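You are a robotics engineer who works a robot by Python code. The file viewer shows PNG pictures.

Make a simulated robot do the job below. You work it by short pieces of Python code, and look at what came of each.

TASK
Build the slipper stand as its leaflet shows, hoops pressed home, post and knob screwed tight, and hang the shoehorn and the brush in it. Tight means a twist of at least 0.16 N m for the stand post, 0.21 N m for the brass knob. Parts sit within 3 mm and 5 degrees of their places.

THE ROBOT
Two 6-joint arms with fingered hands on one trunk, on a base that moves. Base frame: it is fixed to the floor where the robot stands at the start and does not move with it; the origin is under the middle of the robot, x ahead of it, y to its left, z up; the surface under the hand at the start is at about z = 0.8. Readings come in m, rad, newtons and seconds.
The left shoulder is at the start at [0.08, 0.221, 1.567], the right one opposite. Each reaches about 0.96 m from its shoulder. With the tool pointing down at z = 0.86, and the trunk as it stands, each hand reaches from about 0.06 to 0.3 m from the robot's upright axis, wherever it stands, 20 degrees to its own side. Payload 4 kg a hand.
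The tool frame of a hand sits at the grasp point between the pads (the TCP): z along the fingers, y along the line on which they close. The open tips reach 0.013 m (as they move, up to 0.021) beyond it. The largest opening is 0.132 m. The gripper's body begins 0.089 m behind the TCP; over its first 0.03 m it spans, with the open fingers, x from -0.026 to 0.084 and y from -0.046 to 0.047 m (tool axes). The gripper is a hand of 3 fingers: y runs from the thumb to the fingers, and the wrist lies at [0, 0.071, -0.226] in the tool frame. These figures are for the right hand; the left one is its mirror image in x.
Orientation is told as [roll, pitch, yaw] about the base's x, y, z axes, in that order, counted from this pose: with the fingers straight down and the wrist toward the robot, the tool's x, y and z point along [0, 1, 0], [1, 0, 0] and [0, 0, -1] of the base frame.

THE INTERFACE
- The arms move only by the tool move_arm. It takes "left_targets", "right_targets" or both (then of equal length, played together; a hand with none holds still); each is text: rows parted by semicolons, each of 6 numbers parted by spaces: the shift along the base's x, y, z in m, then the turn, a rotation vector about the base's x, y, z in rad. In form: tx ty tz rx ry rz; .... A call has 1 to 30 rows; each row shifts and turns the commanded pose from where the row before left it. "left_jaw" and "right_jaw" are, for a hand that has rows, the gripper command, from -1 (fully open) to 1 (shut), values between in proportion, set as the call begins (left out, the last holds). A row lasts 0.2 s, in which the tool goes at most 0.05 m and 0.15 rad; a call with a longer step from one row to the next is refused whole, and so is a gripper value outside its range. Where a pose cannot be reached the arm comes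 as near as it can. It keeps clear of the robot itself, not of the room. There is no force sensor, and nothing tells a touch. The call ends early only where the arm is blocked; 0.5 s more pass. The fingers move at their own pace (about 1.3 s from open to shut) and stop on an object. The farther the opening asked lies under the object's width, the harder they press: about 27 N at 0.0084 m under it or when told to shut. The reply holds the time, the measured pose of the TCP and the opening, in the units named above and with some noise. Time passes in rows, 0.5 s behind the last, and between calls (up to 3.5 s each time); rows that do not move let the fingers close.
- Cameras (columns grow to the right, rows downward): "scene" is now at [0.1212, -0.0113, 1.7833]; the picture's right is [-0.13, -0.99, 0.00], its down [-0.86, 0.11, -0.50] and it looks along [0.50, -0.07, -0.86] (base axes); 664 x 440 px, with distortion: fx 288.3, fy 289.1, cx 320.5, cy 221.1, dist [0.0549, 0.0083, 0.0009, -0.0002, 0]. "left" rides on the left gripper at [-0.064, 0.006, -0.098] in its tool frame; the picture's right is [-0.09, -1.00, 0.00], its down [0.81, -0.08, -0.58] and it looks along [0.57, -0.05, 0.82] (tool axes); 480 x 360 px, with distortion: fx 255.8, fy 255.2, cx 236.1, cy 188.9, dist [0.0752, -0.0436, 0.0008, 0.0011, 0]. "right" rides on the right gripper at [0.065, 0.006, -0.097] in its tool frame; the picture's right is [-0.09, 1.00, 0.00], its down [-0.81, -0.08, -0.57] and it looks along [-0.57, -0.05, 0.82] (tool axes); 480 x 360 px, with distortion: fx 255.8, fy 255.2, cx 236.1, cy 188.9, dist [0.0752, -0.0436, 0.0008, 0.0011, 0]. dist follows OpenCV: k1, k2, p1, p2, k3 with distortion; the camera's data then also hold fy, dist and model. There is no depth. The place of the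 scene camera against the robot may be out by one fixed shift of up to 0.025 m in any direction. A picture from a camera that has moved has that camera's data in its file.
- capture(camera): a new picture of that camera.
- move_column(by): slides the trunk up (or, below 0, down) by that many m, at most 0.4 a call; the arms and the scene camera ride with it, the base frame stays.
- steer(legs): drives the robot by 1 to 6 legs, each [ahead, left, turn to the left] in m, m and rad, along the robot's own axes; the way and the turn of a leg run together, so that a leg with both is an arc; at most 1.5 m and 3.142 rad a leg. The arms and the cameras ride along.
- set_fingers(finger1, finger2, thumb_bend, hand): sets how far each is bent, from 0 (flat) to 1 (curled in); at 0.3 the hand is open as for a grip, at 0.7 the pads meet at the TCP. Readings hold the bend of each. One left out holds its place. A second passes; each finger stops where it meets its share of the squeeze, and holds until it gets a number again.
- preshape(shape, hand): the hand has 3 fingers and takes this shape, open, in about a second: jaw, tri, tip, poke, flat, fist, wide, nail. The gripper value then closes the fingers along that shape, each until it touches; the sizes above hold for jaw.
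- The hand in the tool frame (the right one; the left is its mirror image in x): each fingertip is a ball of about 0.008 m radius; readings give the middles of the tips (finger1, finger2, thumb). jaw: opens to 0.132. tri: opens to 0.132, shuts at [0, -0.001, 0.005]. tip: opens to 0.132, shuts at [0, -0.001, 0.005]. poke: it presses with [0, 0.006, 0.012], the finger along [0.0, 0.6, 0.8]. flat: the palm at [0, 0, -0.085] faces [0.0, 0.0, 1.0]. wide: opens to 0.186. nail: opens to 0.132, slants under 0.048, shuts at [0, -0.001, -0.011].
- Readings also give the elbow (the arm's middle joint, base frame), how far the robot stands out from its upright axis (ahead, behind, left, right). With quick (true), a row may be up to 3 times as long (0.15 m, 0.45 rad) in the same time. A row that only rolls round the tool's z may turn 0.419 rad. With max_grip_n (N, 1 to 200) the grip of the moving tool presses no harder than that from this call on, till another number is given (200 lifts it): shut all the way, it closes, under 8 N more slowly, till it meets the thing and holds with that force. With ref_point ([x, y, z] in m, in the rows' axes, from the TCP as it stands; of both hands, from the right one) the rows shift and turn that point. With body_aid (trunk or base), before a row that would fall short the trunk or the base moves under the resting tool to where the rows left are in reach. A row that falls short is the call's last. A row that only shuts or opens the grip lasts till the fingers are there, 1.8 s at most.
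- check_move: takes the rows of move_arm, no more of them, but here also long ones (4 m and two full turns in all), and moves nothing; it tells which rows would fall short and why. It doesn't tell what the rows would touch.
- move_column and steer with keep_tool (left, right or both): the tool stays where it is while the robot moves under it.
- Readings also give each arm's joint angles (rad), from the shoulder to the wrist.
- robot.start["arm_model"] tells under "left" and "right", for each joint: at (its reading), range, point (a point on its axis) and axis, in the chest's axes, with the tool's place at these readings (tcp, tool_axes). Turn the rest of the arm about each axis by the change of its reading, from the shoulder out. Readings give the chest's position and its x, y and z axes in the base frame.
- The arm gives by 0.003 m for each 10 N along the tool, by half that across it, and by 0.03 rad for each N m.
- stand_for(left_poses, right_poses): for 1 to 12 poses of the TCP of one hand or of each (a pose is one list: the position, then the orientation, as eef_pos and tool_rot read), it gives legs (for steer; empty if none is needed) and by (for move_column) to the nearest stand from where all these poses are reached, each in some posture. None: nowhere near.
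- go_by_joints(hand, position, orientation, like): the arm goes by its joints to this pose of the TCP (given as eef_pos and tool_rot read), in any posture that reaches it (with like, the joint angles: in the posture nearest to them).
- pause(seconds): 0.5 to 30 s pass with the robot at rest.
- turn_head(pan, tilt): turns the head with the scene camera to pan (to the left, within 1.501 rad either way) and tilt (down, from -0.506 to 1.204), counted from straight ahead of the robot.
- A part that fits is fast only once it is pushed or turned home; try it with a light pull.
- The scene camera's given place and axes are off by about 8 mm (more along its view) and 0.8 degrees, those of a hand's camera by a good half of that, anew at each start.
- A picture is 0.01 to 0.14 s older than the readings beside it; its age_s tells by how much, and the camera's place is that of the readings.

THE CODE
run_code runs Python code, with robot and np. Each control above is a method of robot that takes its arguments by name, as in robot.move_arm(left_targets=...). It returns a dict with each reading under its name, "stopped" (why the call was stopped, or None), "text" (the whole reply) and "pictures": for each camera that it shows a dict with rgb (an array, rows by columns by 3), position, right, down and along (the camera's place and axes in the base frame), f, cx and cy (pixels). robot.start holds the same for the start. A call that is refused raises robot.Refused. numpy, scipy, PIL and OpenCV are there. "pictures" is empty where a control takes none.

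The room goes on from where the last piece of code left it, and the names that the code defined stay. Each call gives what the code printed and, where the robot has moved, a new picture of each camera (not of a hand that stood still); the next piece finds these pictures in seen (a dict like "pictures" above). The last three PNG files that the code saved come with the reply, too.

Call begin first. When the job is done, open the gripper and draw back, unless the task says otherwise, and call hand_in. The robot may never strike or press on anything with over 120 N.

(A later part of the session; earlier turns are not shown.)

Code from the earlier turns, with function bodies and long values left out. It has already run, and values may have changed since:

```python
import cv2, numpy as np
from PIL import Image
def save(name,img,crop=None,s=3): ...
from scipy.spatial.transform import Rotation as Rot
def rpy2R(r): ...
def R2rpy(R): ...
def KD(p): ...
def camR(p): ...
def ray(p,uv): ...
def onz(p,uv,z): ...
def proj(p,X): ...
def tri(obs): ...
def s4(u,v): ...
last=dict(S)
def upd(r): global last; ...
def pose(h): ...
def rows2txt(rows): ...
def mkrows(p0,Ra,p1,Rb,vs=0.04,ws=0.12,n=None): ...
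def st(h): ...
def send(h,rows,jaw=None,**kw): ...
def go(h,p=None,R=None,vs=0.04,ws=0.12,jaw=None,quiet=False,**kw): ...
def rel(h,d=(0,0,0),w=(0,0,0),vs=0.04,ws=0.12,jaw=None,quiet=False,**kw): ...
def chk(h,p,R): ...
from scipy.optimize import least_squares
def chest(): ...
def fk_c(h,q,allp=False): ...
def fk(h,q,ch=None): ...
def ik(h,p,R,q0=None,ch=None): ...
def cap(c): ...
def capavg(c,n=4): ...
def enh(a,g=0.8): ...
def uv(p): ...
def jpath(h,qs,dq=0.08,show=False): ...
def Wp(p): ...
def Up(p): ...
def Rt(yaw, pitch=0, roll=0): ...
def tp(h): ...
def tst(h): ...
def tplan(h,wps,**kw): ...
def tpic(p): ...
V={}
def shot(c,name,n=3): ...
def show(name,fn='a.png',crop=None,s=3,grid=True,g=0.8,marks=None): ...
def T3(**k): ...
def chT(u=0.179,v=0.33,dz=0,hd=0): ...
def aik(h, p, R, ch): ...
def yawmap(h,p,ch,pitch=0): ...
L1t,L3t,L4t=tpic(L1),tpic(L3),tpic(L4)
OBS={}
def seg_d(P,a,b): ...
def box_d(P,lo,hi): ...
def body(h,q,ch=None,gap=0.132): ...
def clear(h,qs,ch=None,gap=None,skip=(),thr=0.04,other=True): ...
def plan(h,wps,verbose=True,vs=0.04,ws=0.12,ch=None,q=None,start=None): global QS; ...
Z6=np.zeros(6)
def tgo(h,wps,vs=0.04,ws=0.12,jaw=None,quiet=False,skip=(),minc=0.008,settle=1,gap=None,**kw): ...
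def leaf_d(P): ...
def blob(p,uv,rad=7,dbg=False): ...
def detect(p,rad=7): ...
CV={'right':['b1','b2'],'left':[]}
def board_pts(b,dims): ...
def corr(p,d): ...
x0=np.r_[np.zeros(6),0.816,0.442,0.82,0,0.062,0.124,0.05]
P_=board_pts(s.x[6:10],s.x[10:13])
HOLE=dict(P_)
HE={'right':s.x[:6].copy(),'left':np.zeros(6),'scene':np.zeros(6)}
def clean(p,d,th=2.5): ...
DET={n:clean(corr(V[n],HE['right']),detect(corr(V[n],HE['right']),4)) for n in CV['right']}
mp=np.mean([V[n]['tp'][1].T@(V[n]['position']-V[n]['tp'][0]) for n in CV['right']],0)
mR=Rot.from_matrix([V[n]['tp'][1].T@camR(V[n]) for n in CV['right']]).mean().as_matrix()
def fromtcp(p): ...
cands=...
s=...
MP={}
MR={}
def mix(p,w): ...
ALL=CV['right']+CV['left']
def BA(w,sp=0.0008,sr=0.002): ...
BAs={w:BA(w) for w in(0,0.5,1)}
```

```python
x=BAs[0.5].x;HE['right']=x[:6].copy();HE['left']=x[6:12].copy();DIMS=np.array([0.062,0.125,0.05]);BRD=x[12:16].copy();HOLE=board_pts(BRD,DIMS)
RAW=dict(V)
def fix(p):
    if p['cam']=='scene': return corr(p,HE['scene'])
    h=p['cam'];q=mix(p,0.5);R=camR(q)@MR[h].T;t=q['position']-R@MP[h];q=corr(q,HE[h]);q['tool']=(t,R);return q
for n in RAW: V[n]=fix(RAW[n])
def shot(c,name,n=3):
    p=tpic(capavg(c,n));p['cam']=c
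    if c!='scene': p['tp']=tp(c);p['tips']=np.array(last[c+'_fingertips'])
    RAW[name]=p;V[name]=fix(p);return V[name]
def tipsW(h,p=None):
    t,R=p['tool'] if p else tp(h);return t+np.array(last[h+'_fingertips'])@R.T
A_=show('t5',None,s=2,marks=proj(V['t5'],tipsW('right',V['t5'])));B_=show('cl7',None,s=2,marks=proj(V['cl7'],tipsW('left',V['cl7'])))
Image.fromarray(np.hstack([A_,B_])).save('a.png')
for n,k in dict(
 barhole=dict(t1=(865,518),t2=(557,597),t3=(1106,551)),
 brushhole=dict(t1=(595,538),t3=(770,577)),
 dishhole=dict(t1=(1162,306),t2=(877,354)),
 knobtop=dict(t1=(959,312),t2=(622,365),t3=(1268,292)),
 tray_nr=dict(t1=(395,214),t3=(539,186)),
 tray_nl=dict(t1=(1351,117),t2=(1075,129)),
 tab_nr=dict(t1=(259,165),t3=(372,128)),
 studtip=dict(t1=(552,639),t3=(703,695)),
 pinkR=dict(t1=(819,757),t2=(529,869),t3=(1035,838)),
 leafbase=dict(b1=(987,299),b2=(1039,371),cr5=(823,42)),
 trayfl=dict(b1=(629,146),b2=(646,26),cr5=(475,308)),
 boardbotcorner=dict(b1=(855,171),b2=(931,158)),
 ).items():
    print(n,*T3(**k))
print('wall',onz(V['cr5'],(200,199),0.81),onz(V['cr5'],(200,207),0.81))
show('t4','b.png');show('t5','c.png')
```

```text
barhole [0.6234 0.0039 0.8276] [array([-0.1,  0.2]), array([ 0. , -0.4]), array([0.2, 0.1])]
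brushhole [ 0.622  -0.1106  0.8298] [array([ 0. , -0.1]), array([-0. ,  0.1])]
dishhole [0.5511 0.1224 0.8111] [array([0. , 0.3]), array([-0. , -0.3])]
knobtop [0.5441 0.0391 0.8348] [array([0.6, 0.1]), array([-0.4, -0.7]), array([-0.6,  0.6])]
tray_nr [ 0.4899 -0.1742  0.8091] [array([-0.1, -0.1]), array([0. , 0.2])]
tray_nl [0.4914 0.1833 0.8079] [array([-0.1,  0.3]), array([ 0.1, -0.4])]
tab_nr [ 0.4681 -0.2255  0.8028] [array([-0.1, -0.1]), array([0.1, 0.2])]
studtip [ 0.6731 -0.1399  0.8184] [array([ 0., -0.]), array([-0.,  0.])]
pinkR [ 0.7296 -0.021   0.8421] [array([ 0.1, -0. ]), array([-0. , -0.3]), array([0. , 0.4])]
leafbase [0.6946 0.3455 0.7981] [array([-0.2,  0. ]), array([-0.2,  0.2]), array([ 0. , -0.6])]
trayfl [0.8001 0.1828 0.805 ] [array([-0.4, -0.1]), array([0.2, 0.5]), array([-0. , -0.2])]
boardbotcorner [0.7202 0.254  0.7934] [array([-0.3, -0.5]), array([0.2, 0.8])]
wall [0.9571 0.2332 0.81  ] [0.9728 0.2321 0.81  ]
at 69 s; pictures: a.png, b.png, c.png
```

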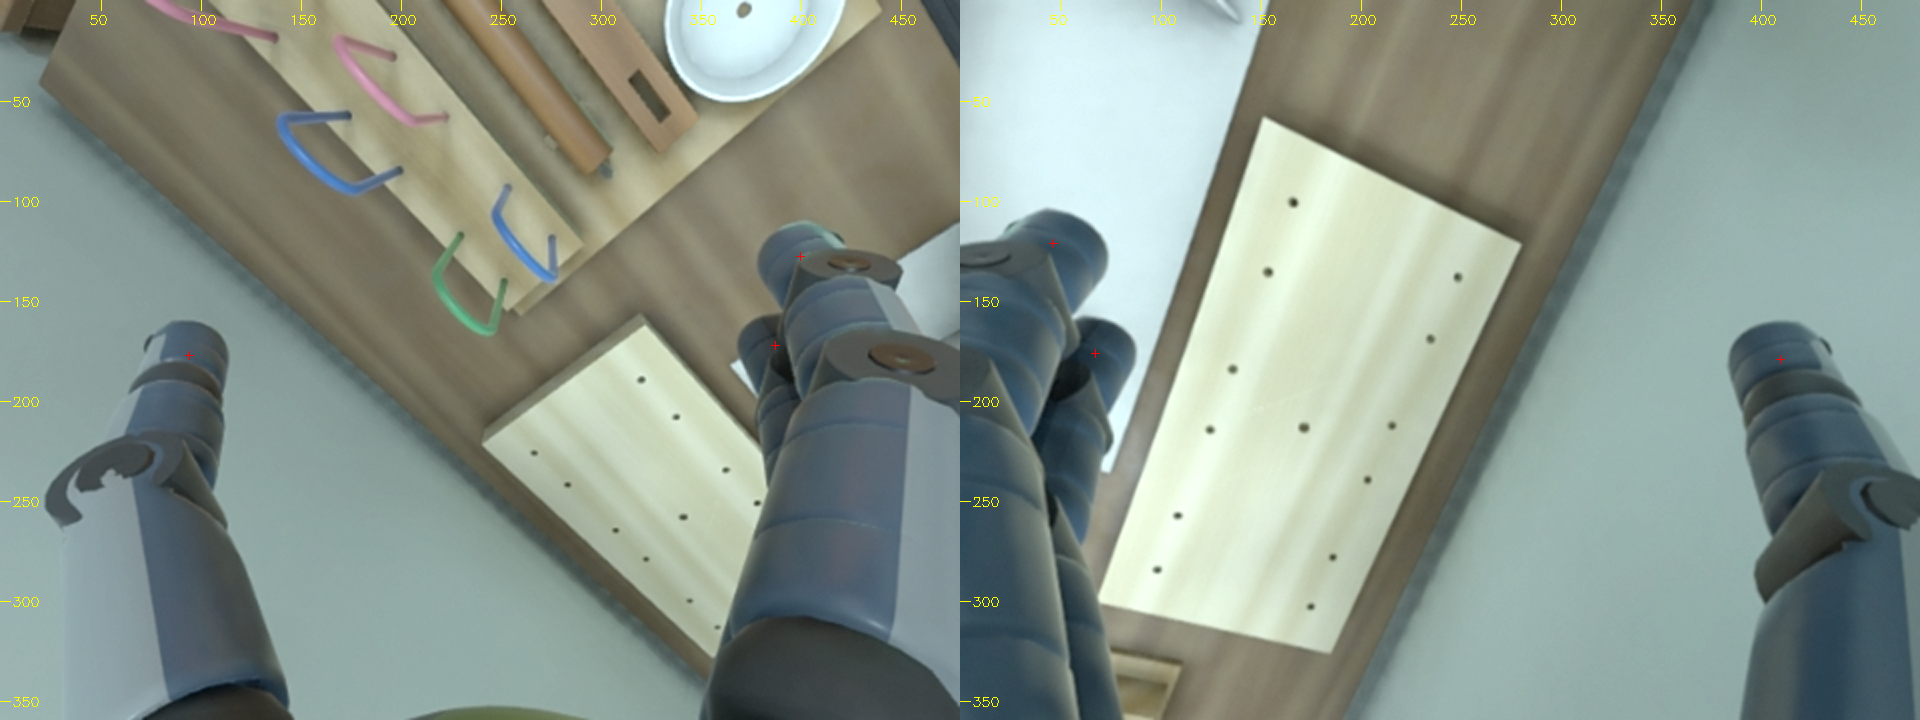

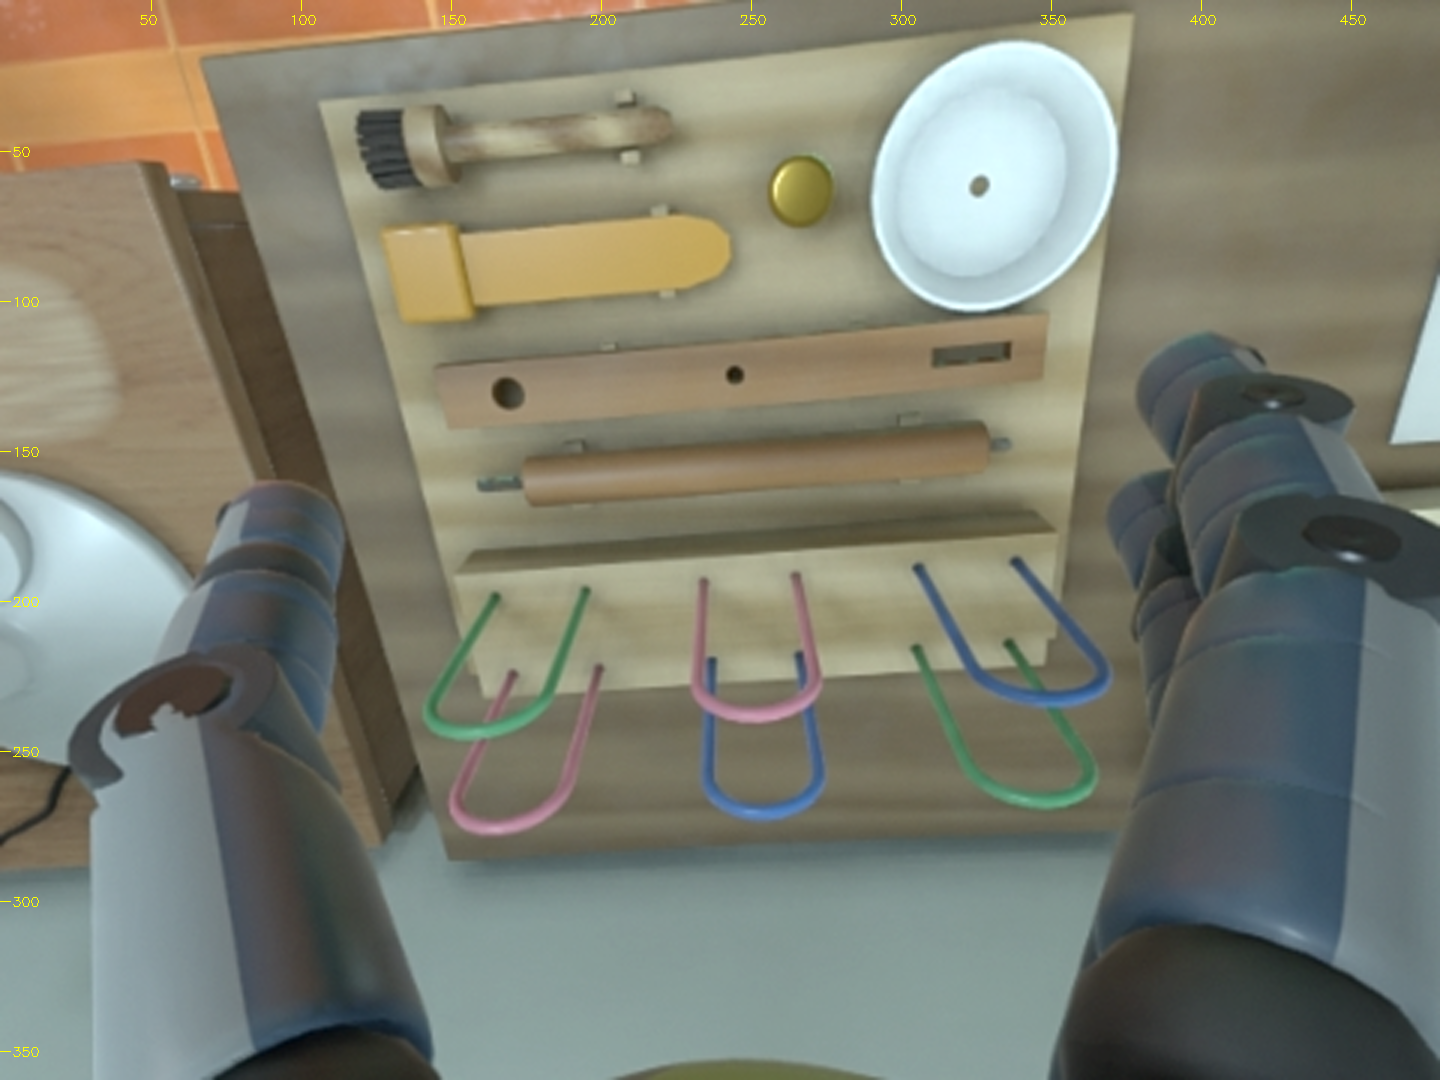

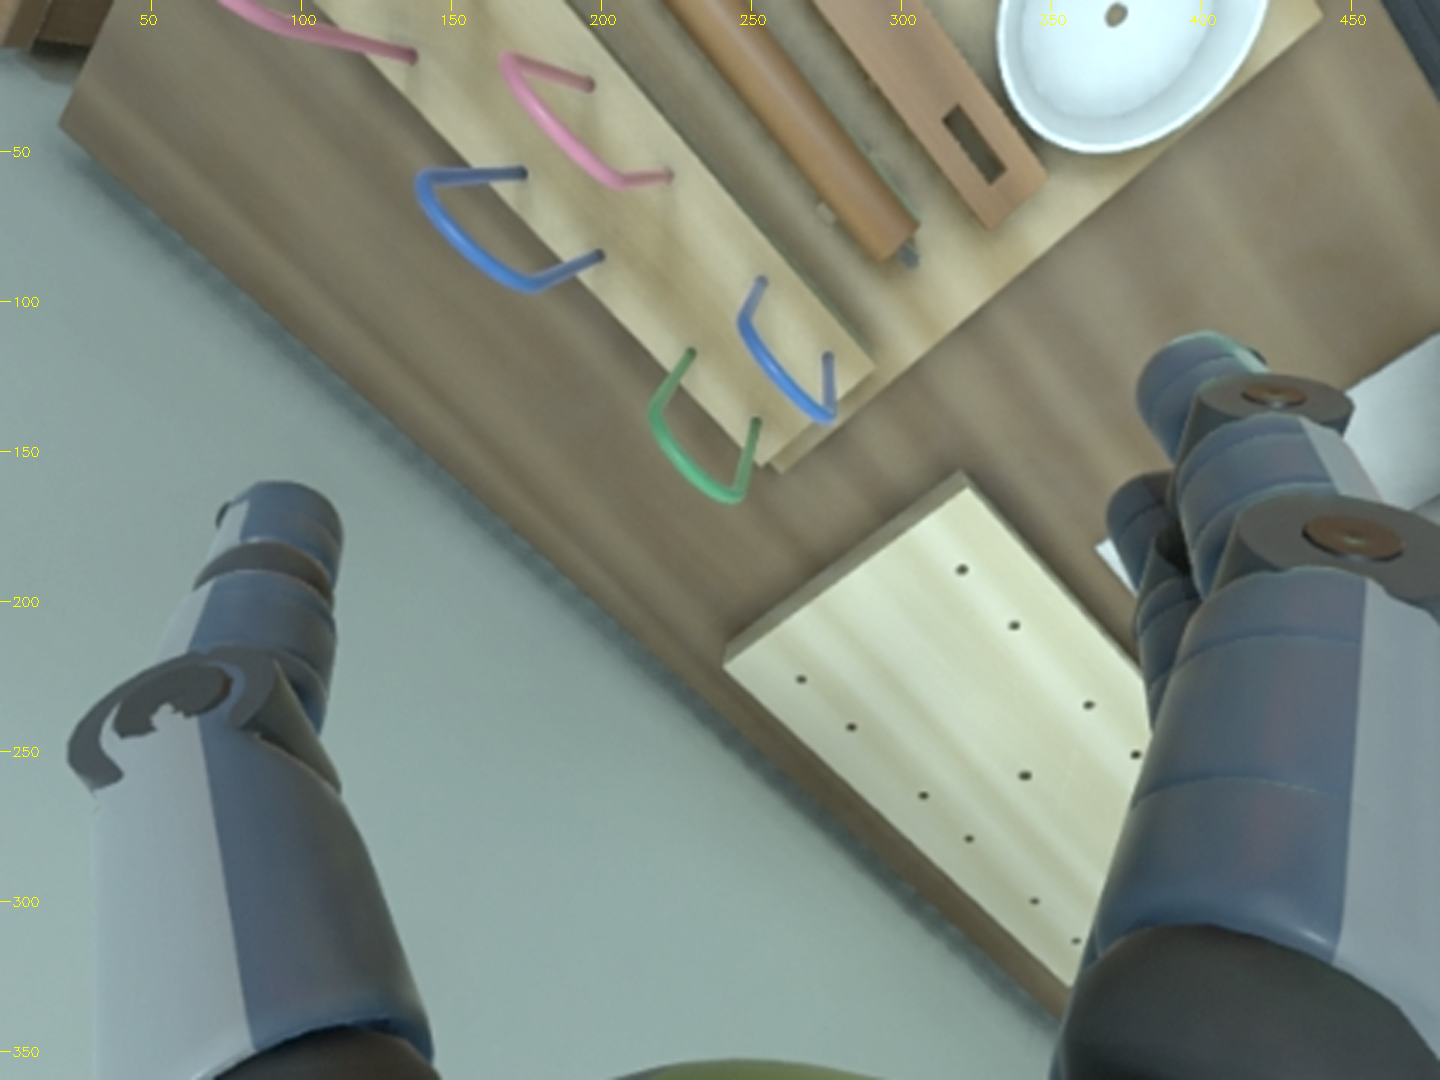

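```python
from scipy.ndimage import map_coordinates
def lineuz(obs):
    A=[];b=[]
    for p,uv_ in obs:
        o,d=ray(p,uv_);n=np.array([d[2],-d[0]]);n/=np.linalg.norm(n);A.append(n);b.append(n@o[[0,2]])
    x=np.linalg.lstsq(np.array(A),np.array(b),rcond=None)[0];return x,np.array(A)@x-b
L3c=corr(L3t,HE['left'])
print('leaf top',lineuz([(V['cl0'],(45,45)),(V['l4'],(250,116)),(L3c,(479-700/3,359-89/3))]))
def prof(p,c,n,rng,ch=None):
    a=np.asarray(p['rgb'],float);t=np.arange(-rng,rng+0.01,0.25)
    xy=c[None]+t[:,None]*n[None]
    return t,np.stack([map_coordinates(a[...,k],[xy[:,1],xy[:,0]],order=1,mode='nearest') for k in range(3)],1)
def edge(p,c,n,rng=4,f=None,sign=0):
    H,Wd=p['rgb'].shape[:2]
    if not(rng+1<c[0]<Wd-rng-2 and rng+1<c[1]<H-rng-2): return None
    t,v=prof(p,c,n,rng+1)
    if f is not None: v=f(v)[:,None]
    from scipy.ndimage import gaussian_filter1d as gf
    g=gf(v,2.5,axis=0,order=1,mode='nearest')*4
    g=np.linalg.norm(g,axis=1) if sign==0 else sign*g[:,0]
    j=g[4:-4].argmax()+4
    if j<=4 or j>=len(g)-5: return None
    dj=0.5*(g[j-1]-g[j+1])/(g[j-1]-2*g[j]+g[j+1]-1e-12)
    return c+n*(t[j]+0.25*dj),g[j]
def cyl_edges(p,a,b,r,ts,rng=4,f=None,sign=0,gmin=0):
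    out=[];ax=(b-a)/np.linalg.norm(b-a)
    for t in ts:
        X=a+(b-a)*t;w=np.cross(ax,X-p['position']);w/=np.linalg.norm(w)
        for s_ in(1,-1):
            c=proj(p,X+s_*r*w)[0];n=proj(p,X+s_*(r+0.001)*w)[0]-c
            tg=proj(p,X+s_*r*w+0.001*ax)[0]-c;tg/=np.linalg.norm(tg);n-=tg*(n@tg);n/=np.linalg.norm(n)
            e=edge(p,c,n,rng,f,sign)
            if e is not None and e[1]>gmin: out.append(e[0])
    return out
def ray_line(p,uvs,a,b):
    ax=(b-a)/np.linalg.norm(b-a);out=[]
    for uv_ in uvs:
        o,d=ray(p,uv_);n=np.cross(d,ax);n/=np.linalg.norm(n);out.append(abs((o-a)@n))
    return np.array(out)
def circ(c,ax,r,n=40):
    ax=np.array(ax,float);ax/=np.linalg.norm(ax);e1=np.cross(ax,[0.3,0.5,0.81]);e1/=np.linalg.norm(e1);e2=np.cross(ax,e1)
    t=np.linspace(0,2*np.pi,n,endpoint=False);return np.array(c)+r*(np.cos(t)[:,None]*e1+np.sin(t)[:,None]*e2)
redf=lambda v:(v[:,0]-v[:,1])/(v.sum(1)+1)*300
a=np.array([0.673,-0.11,0.82]);b=np.array([0.673,0.13,0.82]);r=0.013
spec={'t4':np.linspace(0.03,0.97,16),'t5':np.linspace(0.6,0.97,10),'t2':np.linspace(0.3,0.97,12),'t3':np.linspace(0.03,0.4,8),'t1':np.linspace(0.03,0.8,10)}
for it in range(2):
    E={n:cyl_edges(V[n],a,b,r,ts,4,redf,-1,1) for n,ts in spec.items()}
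    def f(x):
        a_=np.array([x[0],-0.11,x[1]]);b_=np.array([x[2],0.13,x[3]]);return np.concatenate([ray_line(V[n],E[n],a_,b_)-x[4] for n in E])*1000
    s=least_squares(f,[a[0],a[2],b[0],b[2],r],loss='cauchy',f_scale=0.5,x_scale=0.001);x=s.x;a=np.array([x[0],-0.11,x[1]]);b=np.array([x[2],0.13,x[3]]);r=x[4];print(x,np.median(abs(s.fun)))
mk=lambda n:np.vstack([proj(V[n],circ(a,b-a,r,16)),proj(V[n],circ(b,b-a,r,16)),np.array(E[n])])
A_=show('t4',None,(140,120,360,190),7,marks=mk('t4'));B_=show('t2',None,(110,200,330,270),7,marks=mk('t2'));C_=show('t5',None,(180,30,400,100),7,marks=mk('t5'))
Image.fromarray(np.vstack([A_,B_,C_])).save('a.png')
```

```text
leaf top (array([0.66  , 1.0636]), array([ 0.0001, -0.0001,  0.    ]))
[0.6703 0.8251 0.6735 0.8214 0.0132] 0.3483649763749239
[0.6704 0.8249 0.6735 0.8214 0.0133] 0.3616817324157868
at 69 s; pictures: a.png
```

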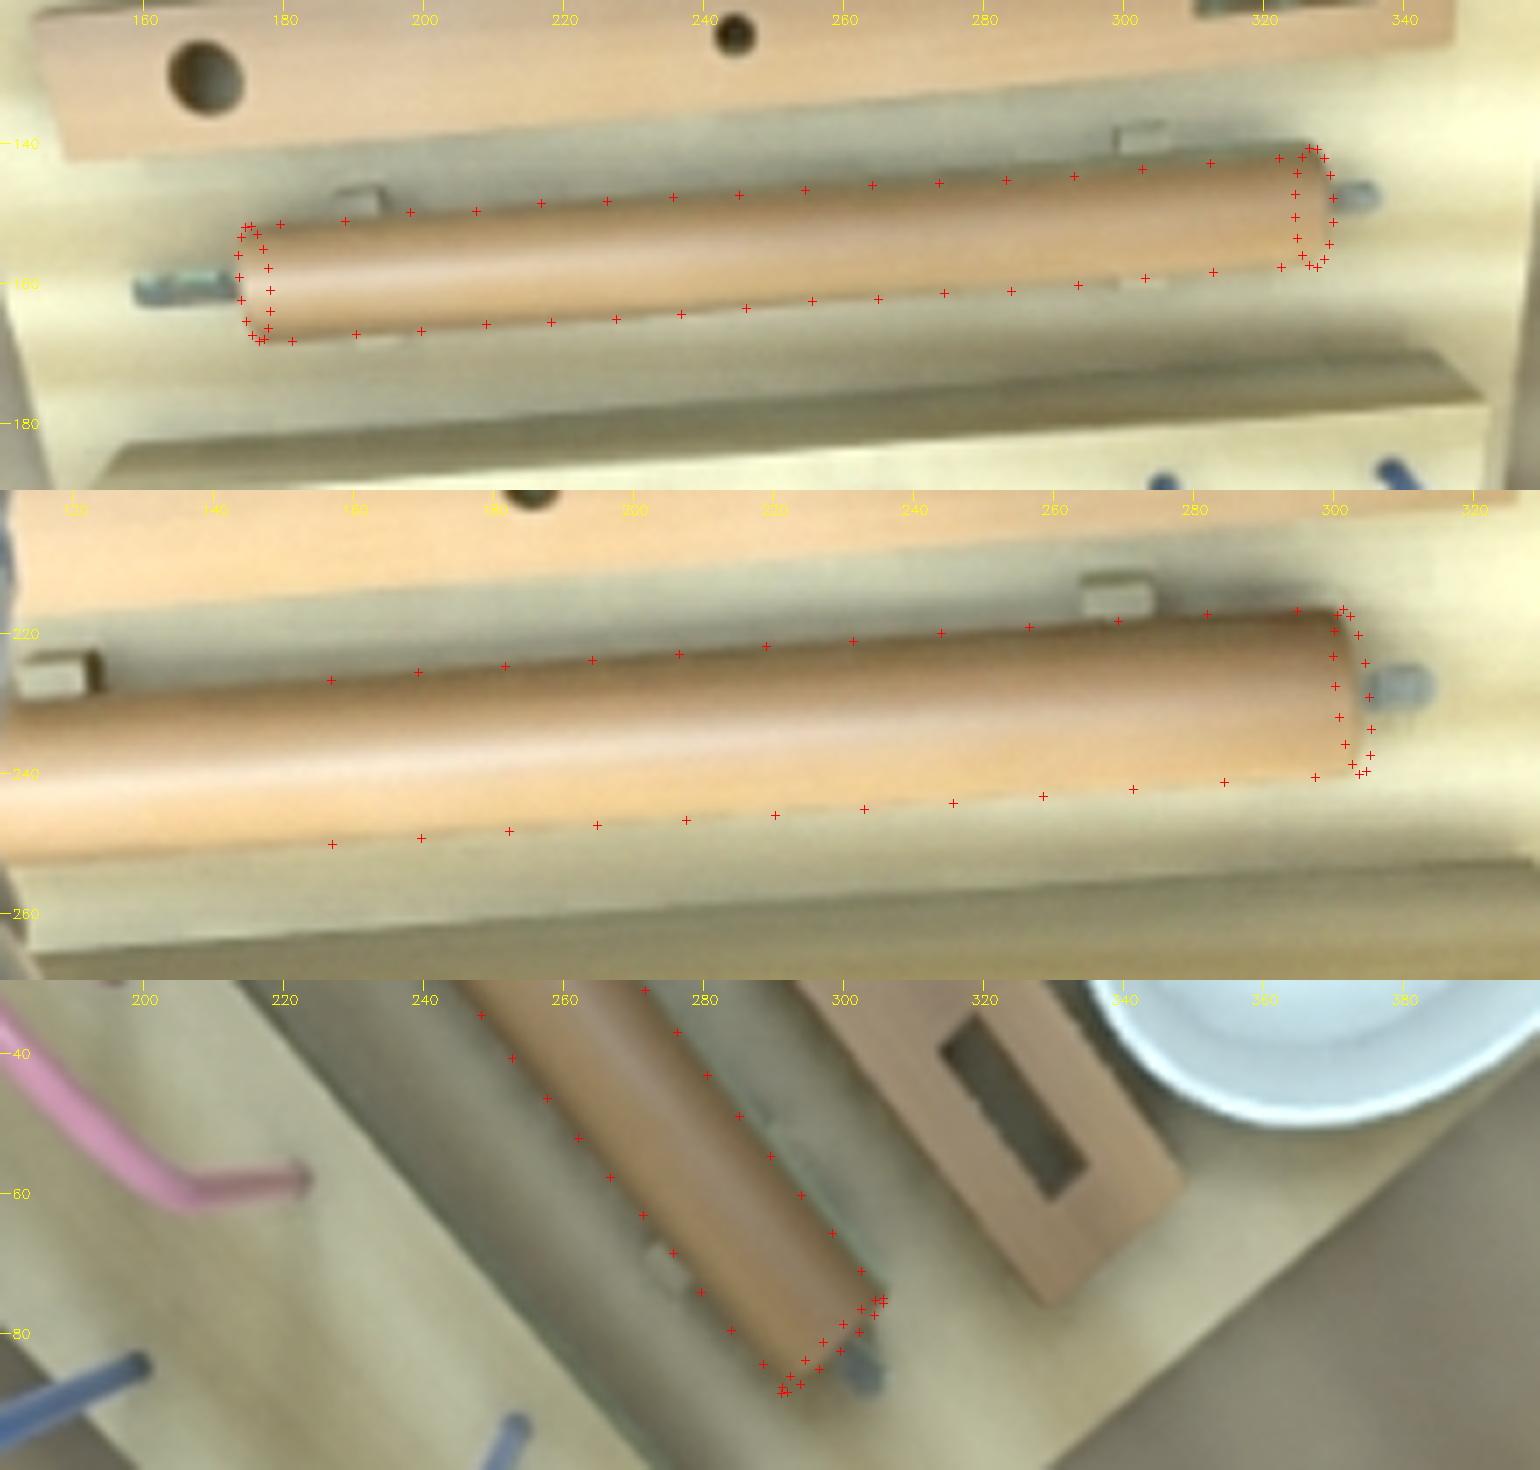

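```python
LEAF=dict(o=np.array([0.503,0.325,0.803]),e2=np.array([0.157,0,0.262]),w=0.455)
OBS['wall']=lambda P:0.97-P[:,0]
OBS['table']=lambda P:box_d(P,[0.465,-0.24,0],[0.97,1.0,0.805])
tgo('right',[([0.76,0.30,1.12],Rt(175,0,0))])
tgo('left',[([0.78,0.55,1.16],Rt(-160,0,-5)),([0.77,0.48,1.15],Rt(-165,0,-22))])
ims=[]
for j in(0,0.55,0.9,1.0):
    send('right',[Z6],jaw=j);send('right',[Z6]);print(j,last['right_finger_gap'],last['right_bend'],last['right_fingertips'])
    s_=shot('left','h',1);c=proj(s_,tp('right')[0])[0]
    ims.append(show('h',None,(int(c[0])-70,int(c[1])-50,int(c[0])+70,int(c[1])+90),5,marks=proj(s_,tipsW('right'))))
print(c,[i.shape for i in ims])
Image.fromarray(np.vstack([np.hstack(ims[:2]),np.hstack(ims[2:])])).save('a.png') if len(set(i.shape for i in ims))==1 else None
```

```text
right t 71.0 uvz [0.7609 0.2991 1.1202] rpy [ -0.23  -0.06 174.94] gap 0.1322 q [-0.424  0.311  0.     1.742 -0.323 -1.428 -2.681]
left t 72.9 uvz [0.7711 0.4812 1.1518] rpy [  21.49   -5.39 -166.1 ] gap 0.1319 q [-0.01   0.262  0.     1.883  0.129 -1.463 -2.707]
0 0.0654 [0.5, 0.5, 0.5] [[0.0124, 0.041, 0.0046], [-0.012, 0.0406, 0.0049], [-0.0002, -0.0422, 0.0044]]
0.55 0.0298 [0.61, 0.61, 0.61] [[0.011, 0.022, 0.0046], [-0.0121, 0.022, 0.0047], [-0.0004, -0.0239, 0.0051]]
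0.9 0.0062 [0.68, 0.68, 0.68] [[0.0125, 0.0106, 0.0056], [-0.0116, 0.0111, 0.0054], [-0.0002, -0.0115, 0.0051]]
1.0 0.0 [0.73, 0.73, 0.72] [[0.0123, 0.0025, 0.0032], [-0.012, 0.0013, 0.0039], [0.0, 0.0011, 0.0015]]
[174.9383 239.6145] [(700, 700, 3), (700, 700, 3), (700, 700, 3), (700, 700, 3)]
at 80 s; pictures: scene, right, left, a.png
```

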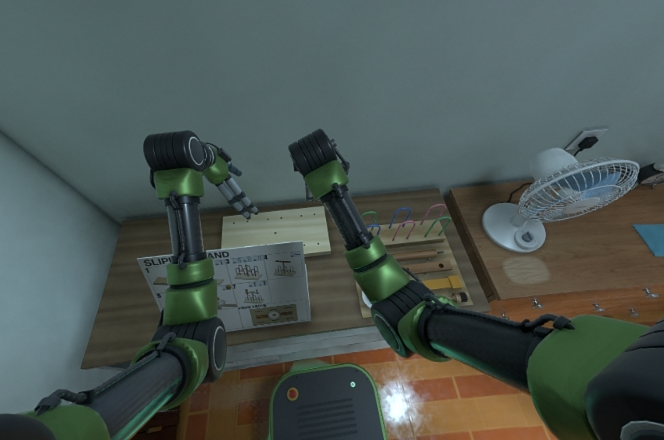

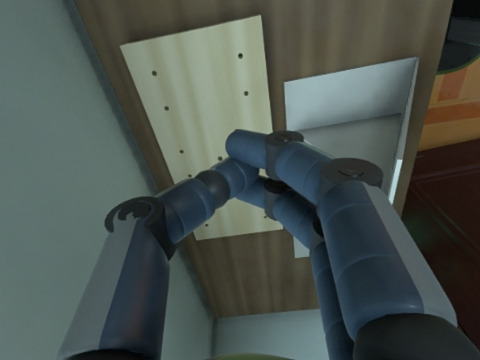

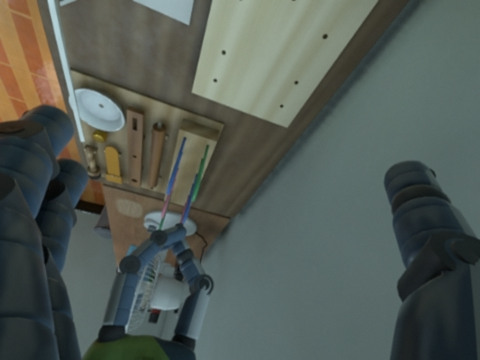

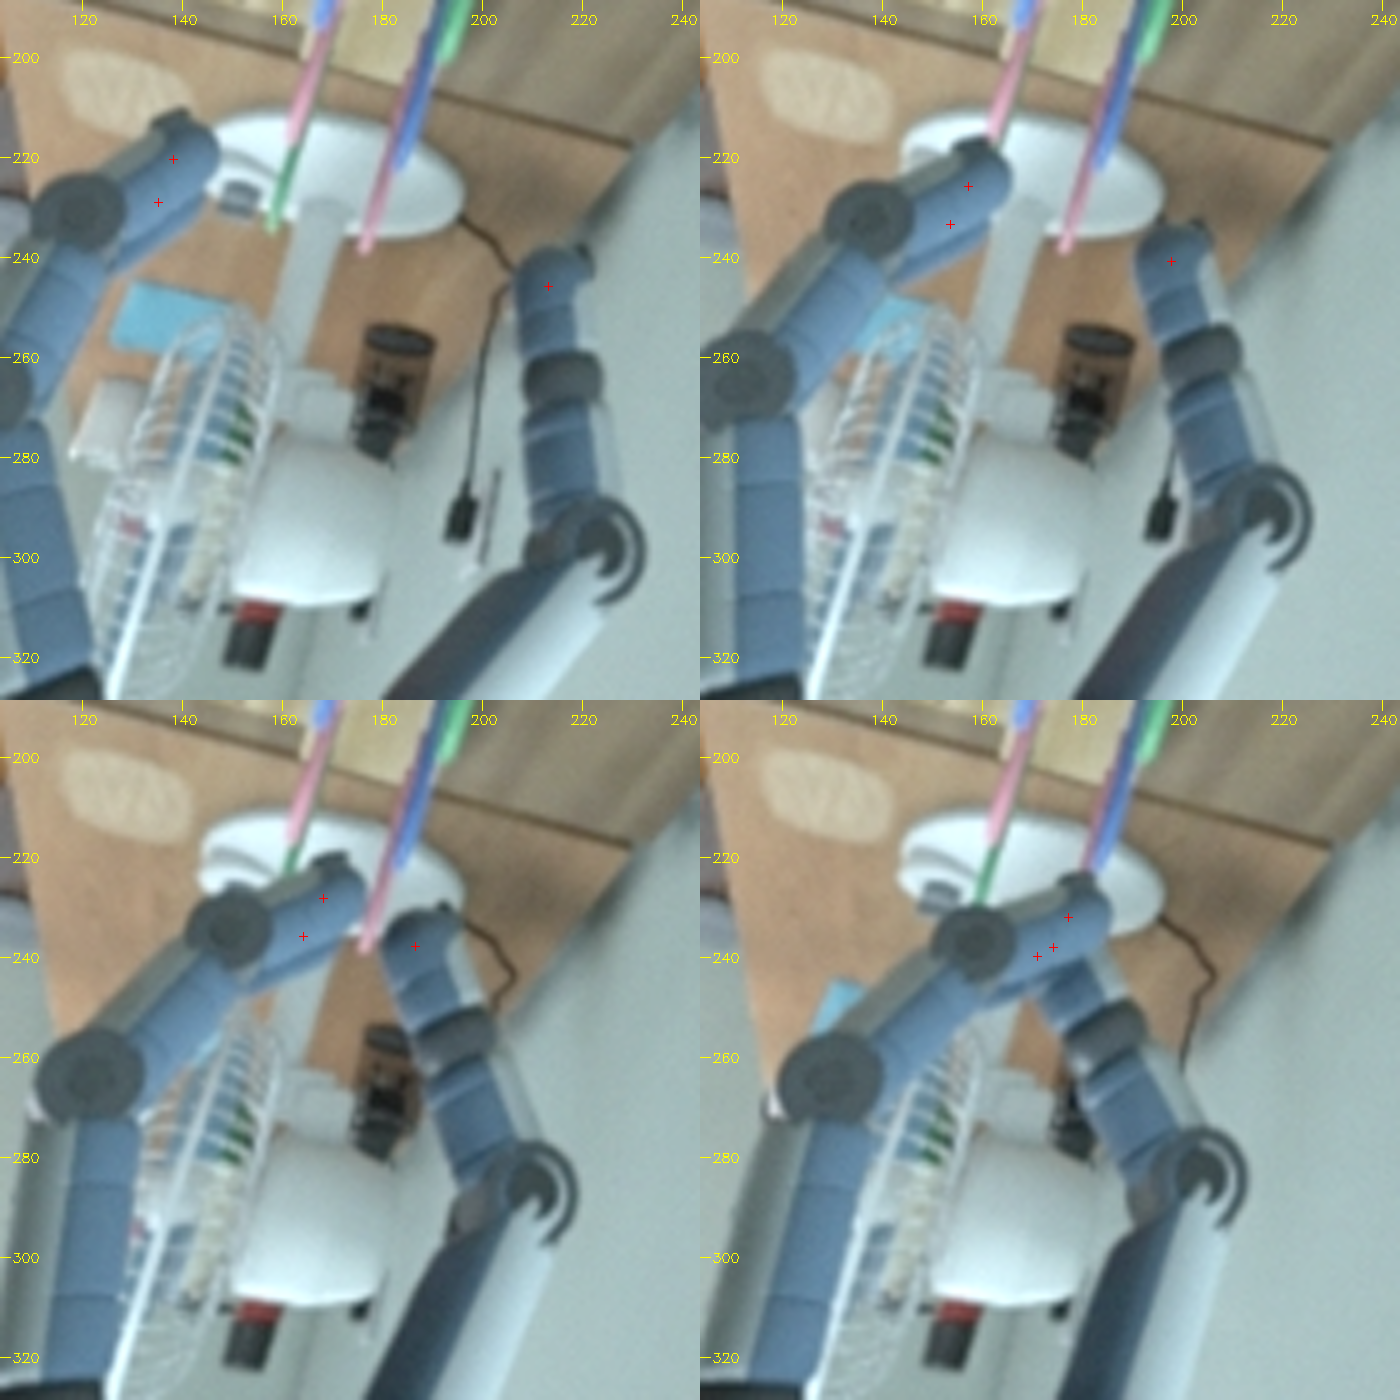

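```python
ims=[]
for sh in('tri','tip','nail'):
    upd(robot.preshape(shape=sh,hand='right'))
    for j in(0.55,0.9):
        send('right',[Z6],jaw=j);send('right',[Z6]);print(sh,j,last['right_finger_gap'],last['right_bend'],last['right_fingertips'])
        s_=shot('left','h',1);c=proj(s_,tp('right')[0])[0]
        ims.append(show('h',None,(105,190,245,330),4,marks=proj(s_,tipsW('right'))))
Image.fromarray(np.vstack([np.hstack(ims[0::2]),np.hstack(ims[1::2])])).save('a.png')
upd(robot.preshape(shape='jaw',hand='right'));tst('right')
```

```text
tri 0.55 0.0295 [0.61, 0.61, 0.62] [[0.0122, 0.0224, 0.006], [-0.0127, 0.0229, 0.0052], [-0.0004, -0.0238, 0.0041]]
tri 0.9 0.0067 [0.69, 0.68, 0.68] [[0.0117, 0.0115, 0.0055], [-0.0126, 0.0112, 0.0049], [-0.0006, -0.0115, 0.0047]]
tip 0.55 0.0299 [0.62, 0.61, 0.61] [[0.011, 0.0222, 0.005], [-0.0126, 0.0228, 0.0048], [-0.0004, -0.0238, 0.0045]]
tip 0.9 0.0063 [0.68, 0.68, 0.68] [[0.0115, 0.0114, 0.0053], [-0.0122, 0.0112, 0.0046], [-0.0001, -0.0116, 0.0039]]
nail 0.55 0.0298 [0.66, 0.66, 0.48] [[0.0124, 0.0228, -0.0122], [-0.0116, 0.0232, -0.0113], [-0.0003, -0.0238, -0.0119]]
nail 0.9 0.0064 [0.73, 0.73, 0.55] [[0.0121, 0.0106, -0.011], [-0.0125, 0.011, -0.0099], [0.0002, -0.0118, -0.0117]]
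right t 99.1 uvz [0.7606 0.2991 1.1204] rpy [ -0.23  -0.06 174.82] gap 0.1301 q [-0.422  0.311  0.     1.744 -0.323 -1.428 -2.681]
at 99 s; pictures: scene, right, a.png
```

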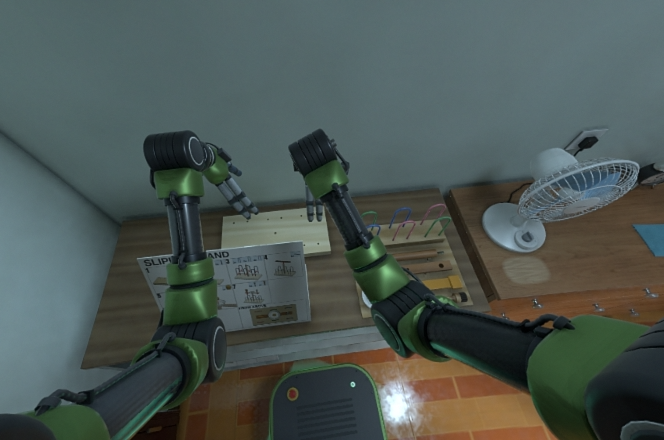

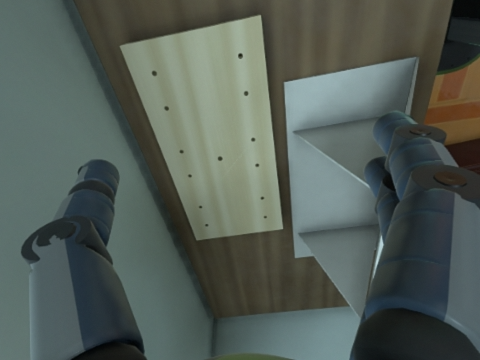

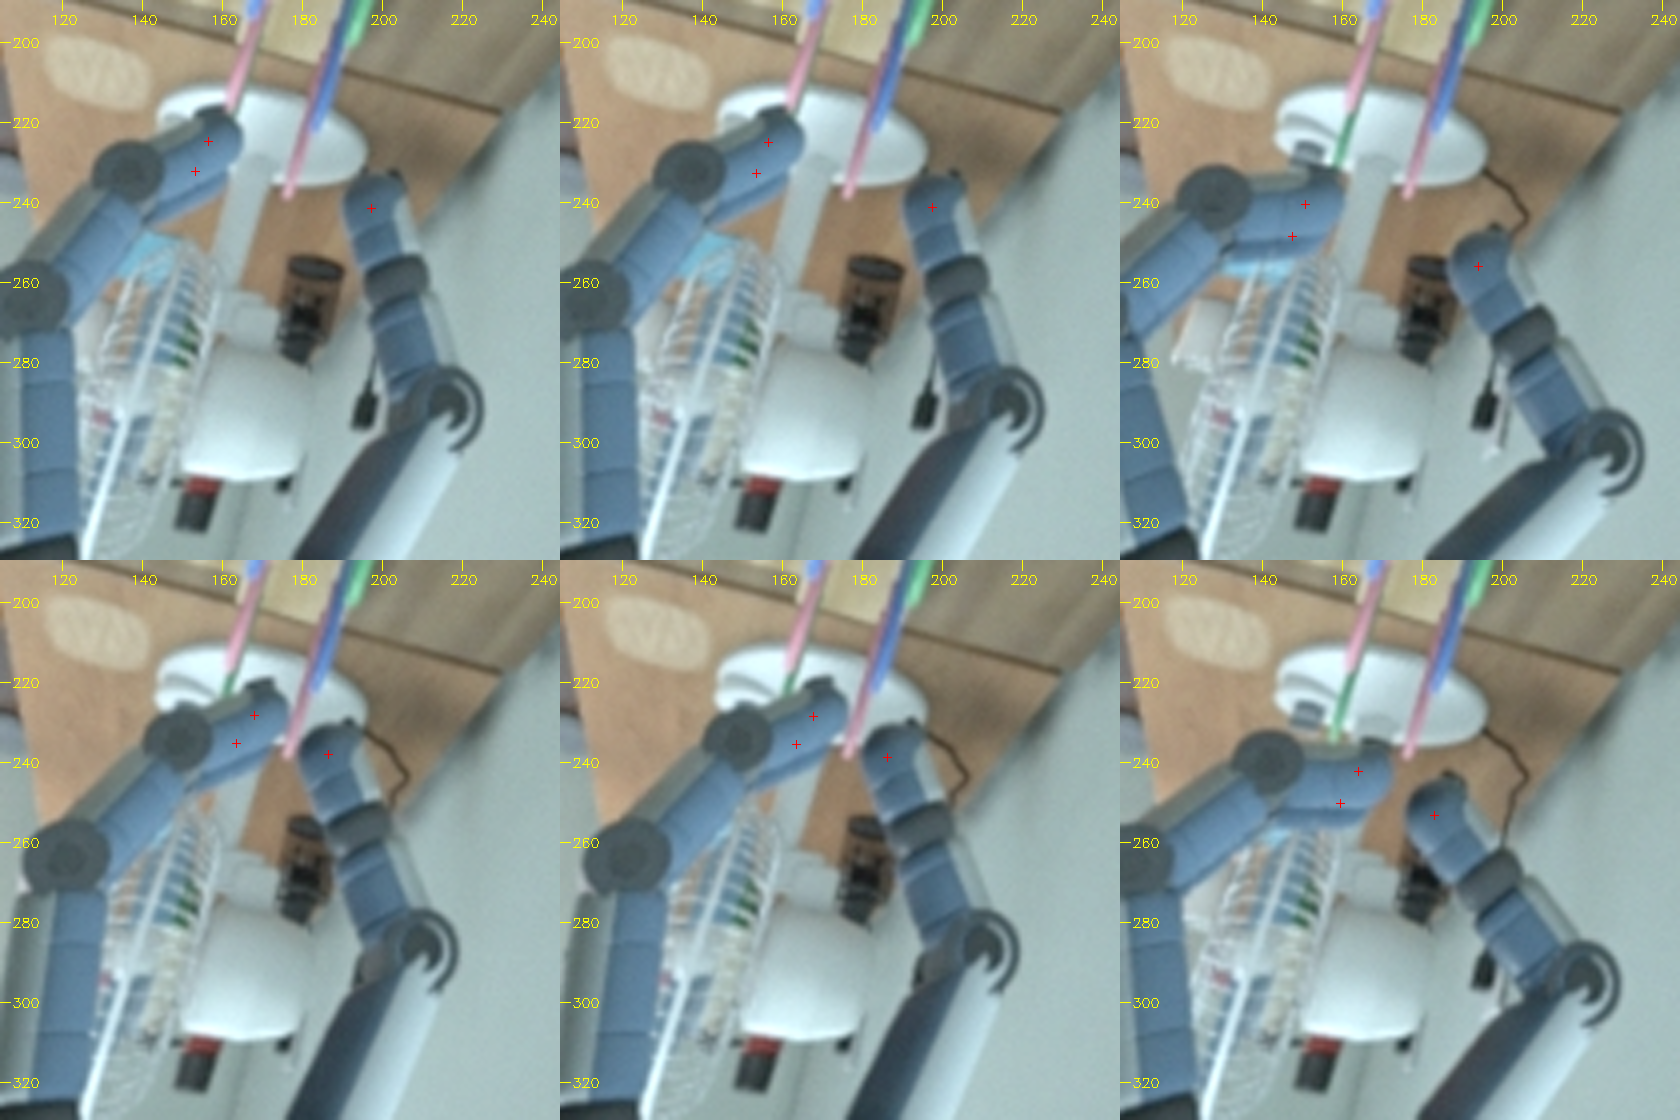

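```python
def fitboard(names,init=None,rad=6):
    global HOLE,BRD
    b=BRD.copy() if init is None else np.array(init)
    for it,r_ in enumerate((rad,3)):
        HOLE=board_pts(b,DIMS);D={n:detect(V[n],r_) for n in names}
        f=lambda x:np.concatenate([(proj(V[n],[board_pts([x[0],x[1],b[2],x[2]],DIMS)[k] for k in D[n]])-np.array(list(D[n].values()))).ravel() for n in names if D[n]])
        s=least_squares(f,b[[0,1,3]],loss='cauchy',x_scale=0.001);b[[0,1,3]]=s.x
    print('board',b,'delta mm',(b-BRD)*1000,'n',[len(d) for d in D.values()],'res',np.median(abs(s.fun)).round(2))
    HOLE=board_pts(BRD,DIMS);return b
tgo('left',[([0.78,0.66,1.17],Rt(-150,0,0))])
shot('right','o0');fitboard(['o0'])
r=upd(robot.steer(legs=[[0,-0.12,0]]));print(Up(r['chest position']),r['robot x, y, heading'],r['chest axes'][0])
send('right',[Z6]);shot('right','o1');fitboard(['o1']);shot('left','o2');fitboard(['o2'])
tst('right');tst('left')
```

```text
left t 101.1 uvz [0.7807 0.6593 1.1684] rpy [   0.11    0.   -149.76] gap 0.1319 q [ 0.152  0.349  0.     1.843 -0.234 -1.527 -2.84 ]
board [ 0.8188  0.441   0.8316 -0.0044] delta mm [ 0.9322 -0.2054  0.     -0.6746] n [13] res 0.05
[0.1827 0.2103 1.5672] [0.2262, 0.152, -0.266] [0.9645, -0.264, -0.0028]
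board [ 0.8192  0.4396  0.8316 -0.006 ] delta mm [ 1.3481 -1.6548  0.     -2.1817] n [13] res 0.1
board [ 0.8176  0.4413  0.8316 -0.0045] delta mm [-0.3006  0.0983  0.     -0.7755] n [12] res 0.09
right t 104.5 uvz [0.7624 0.1788 1.1185] rpy [ -0.23  -0.06 174.82] gap 0.1316 q [-0.426  0.312  0.     1.742 -0.325 -1.428 -2.679]
left t 104.5 uvz [0.782  0.5368 1.1688] rpy [  -0.23    0.   -149.81] gap 0.1319 q [ 0.148  0.351  0.     1.841 -0.239 -1.527 -2.841]
at 105 s; pictures: scene, right, left
```

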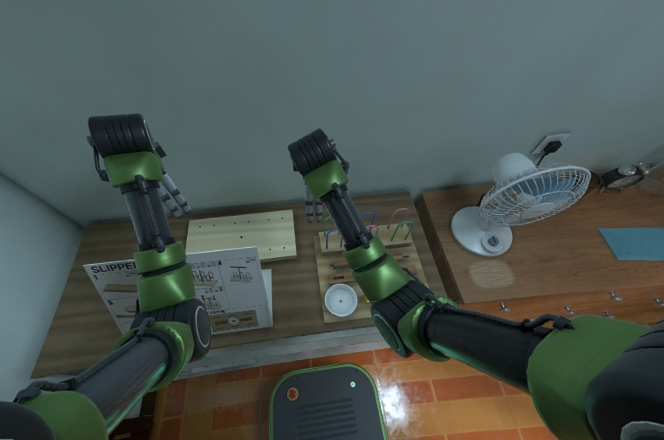

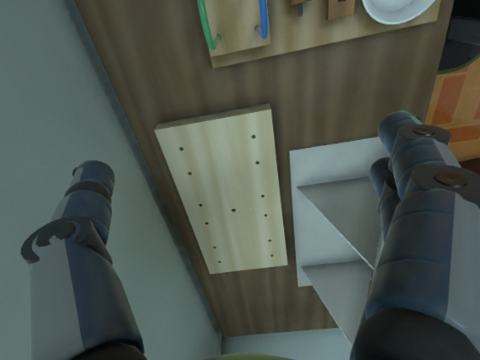

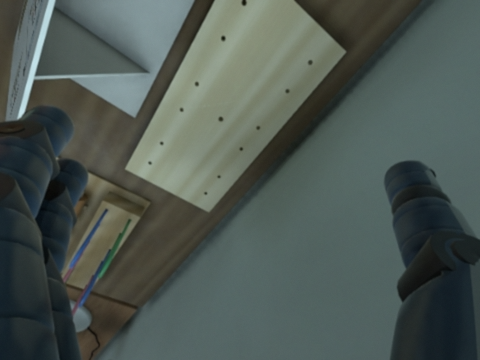

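```python
tgo('right',[([0.655,0.062,1.08],Rt(178,0,0))],jaw=0.5);shot('right','p0')
tgo('right',[([0.655,0.062,1.0],Rt(180,0,0))],skip=('rack',));shot('right','p1')
for p,R in [([0.76,0.30,0.97],Rt(180,0,-15)),([0.76,0.30,0.97],Rt(165,0,-15)),([0.77,0.30,0.97],Rt(-165,0,-15))]:
    rows,e,m=tplan('left',[([0.79,0.40,1.13],R),(p,R)])
show('p1','a.png')
```

```text
right t 106.3 uvz [0.6551 0.0627 1.0798] rpy [  0.23   0.   178.03] gap 0.0353 q [-0.232 -0.084  0.     2.11  -0.18  -1.349 -2.894]
right t 107.4 uvz [0.6548 0.0615 1.0011] rpy [ -0.11  -0.29 179.87] gap 0.0334 q [-0.222 -0.133  0.     1.922 -0.161 -1.108 -2.892]
plan rows 10 err 0.0169 margin 0.00 q [-0.1691  0.1542  0.      1.4809  0.1153 -0.9066 -2.9181] {'leaf': (np.float64(0.03), 'finger', 8)}
plan rows 12 err 0.0848 margin 0.00 q [-0.2319  0.135   0.      1.5108  0.1074 -0.877  -3.002 ] {'leaf': (np.float64(0.024), 'finger', 9)}
plan rows 9 err 0.0000 margin 0.18 q [-0.2031  0.1967  0.      1.4394 -0.1034 -0.9734 -2.5616] {'leaf': (np.float64(0.036), 'finger', 6)}
at 107 s; pictures: scene, right, a.png
```

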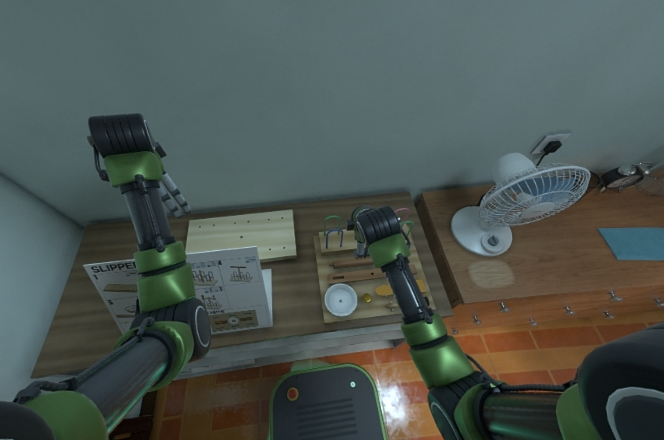

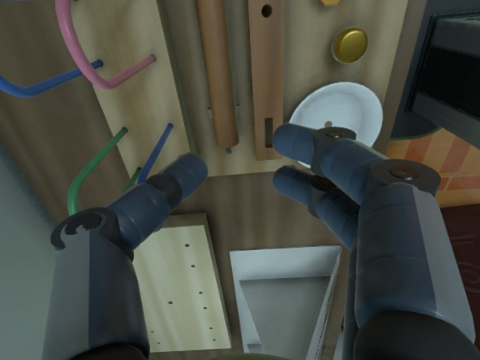

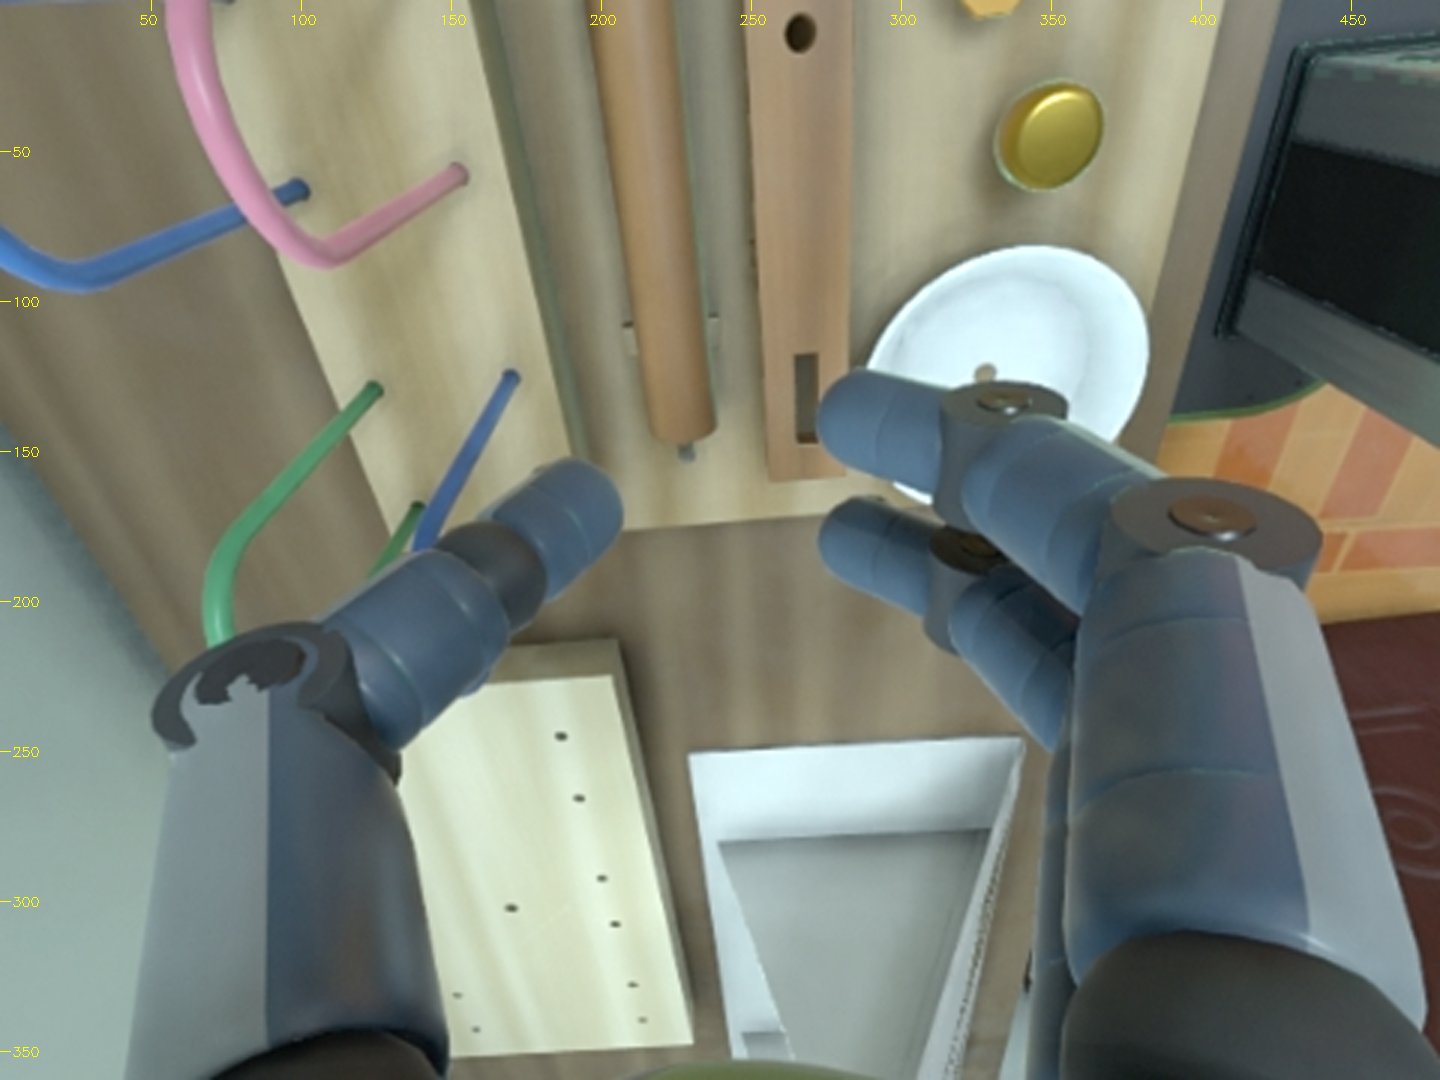

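```python
R=Rt(-168,0,-15)
tgo('left',[([0.80,0.40,1.13],R),([0.775,0.28,1.05],R),([0.76,0.26,0.90],R)],skip=())
shot('left','p2');show('p2','a.png')
```

```text
Traceback (most recent call last):
  File "code31", line 3, in <module>
    tgo('left',[([0.80,0.40,1.13],R),([0.775,0.28,1.05],R),([0.76,0.26,0.90],R)],skip=())
    ~~~^^^^^^^^^^^^^^^^^^^^^^^^^^^^^^^^^^^^^^^^^^^^^^^^^^^^^^^^^^^^^^^^^^^^^^^^^^^^^^^^^^
  File "code17", line 65, in tgo
    if any(v[0]<minc for v in cl.values()): raise RuntimeError('clearance %s'%cl)
                                            ^^^^^^^^^^^^^^^^^^^^^^^^^^^^^^^^^^^^^
RuntimeError: clearance {'leaf': (np.float64(0.003), 'wrist', 11)}
at 107 s; pictures: none, as the robot has not moved
```

```python
R=Rt(-170,0,-8)
tgo('left',[([0.80,0.40,1.13],R),([0.79,0.28,1.05],R),([0.785,0.24,0.95],R)],skip=(),minc=0.02)
shot('left','p2');show('p2','a.png')
```

```text
left t 111.0 uvz [0.7842 0.2418 0.9488] rpy [   8.08   -1.43 -170.28] gap 0.1319 q [-0.356  0.288  0.     1.269 -0.278 -0.92  -2.47 ]
at 111 s; pictures: scene, left, a.png
```

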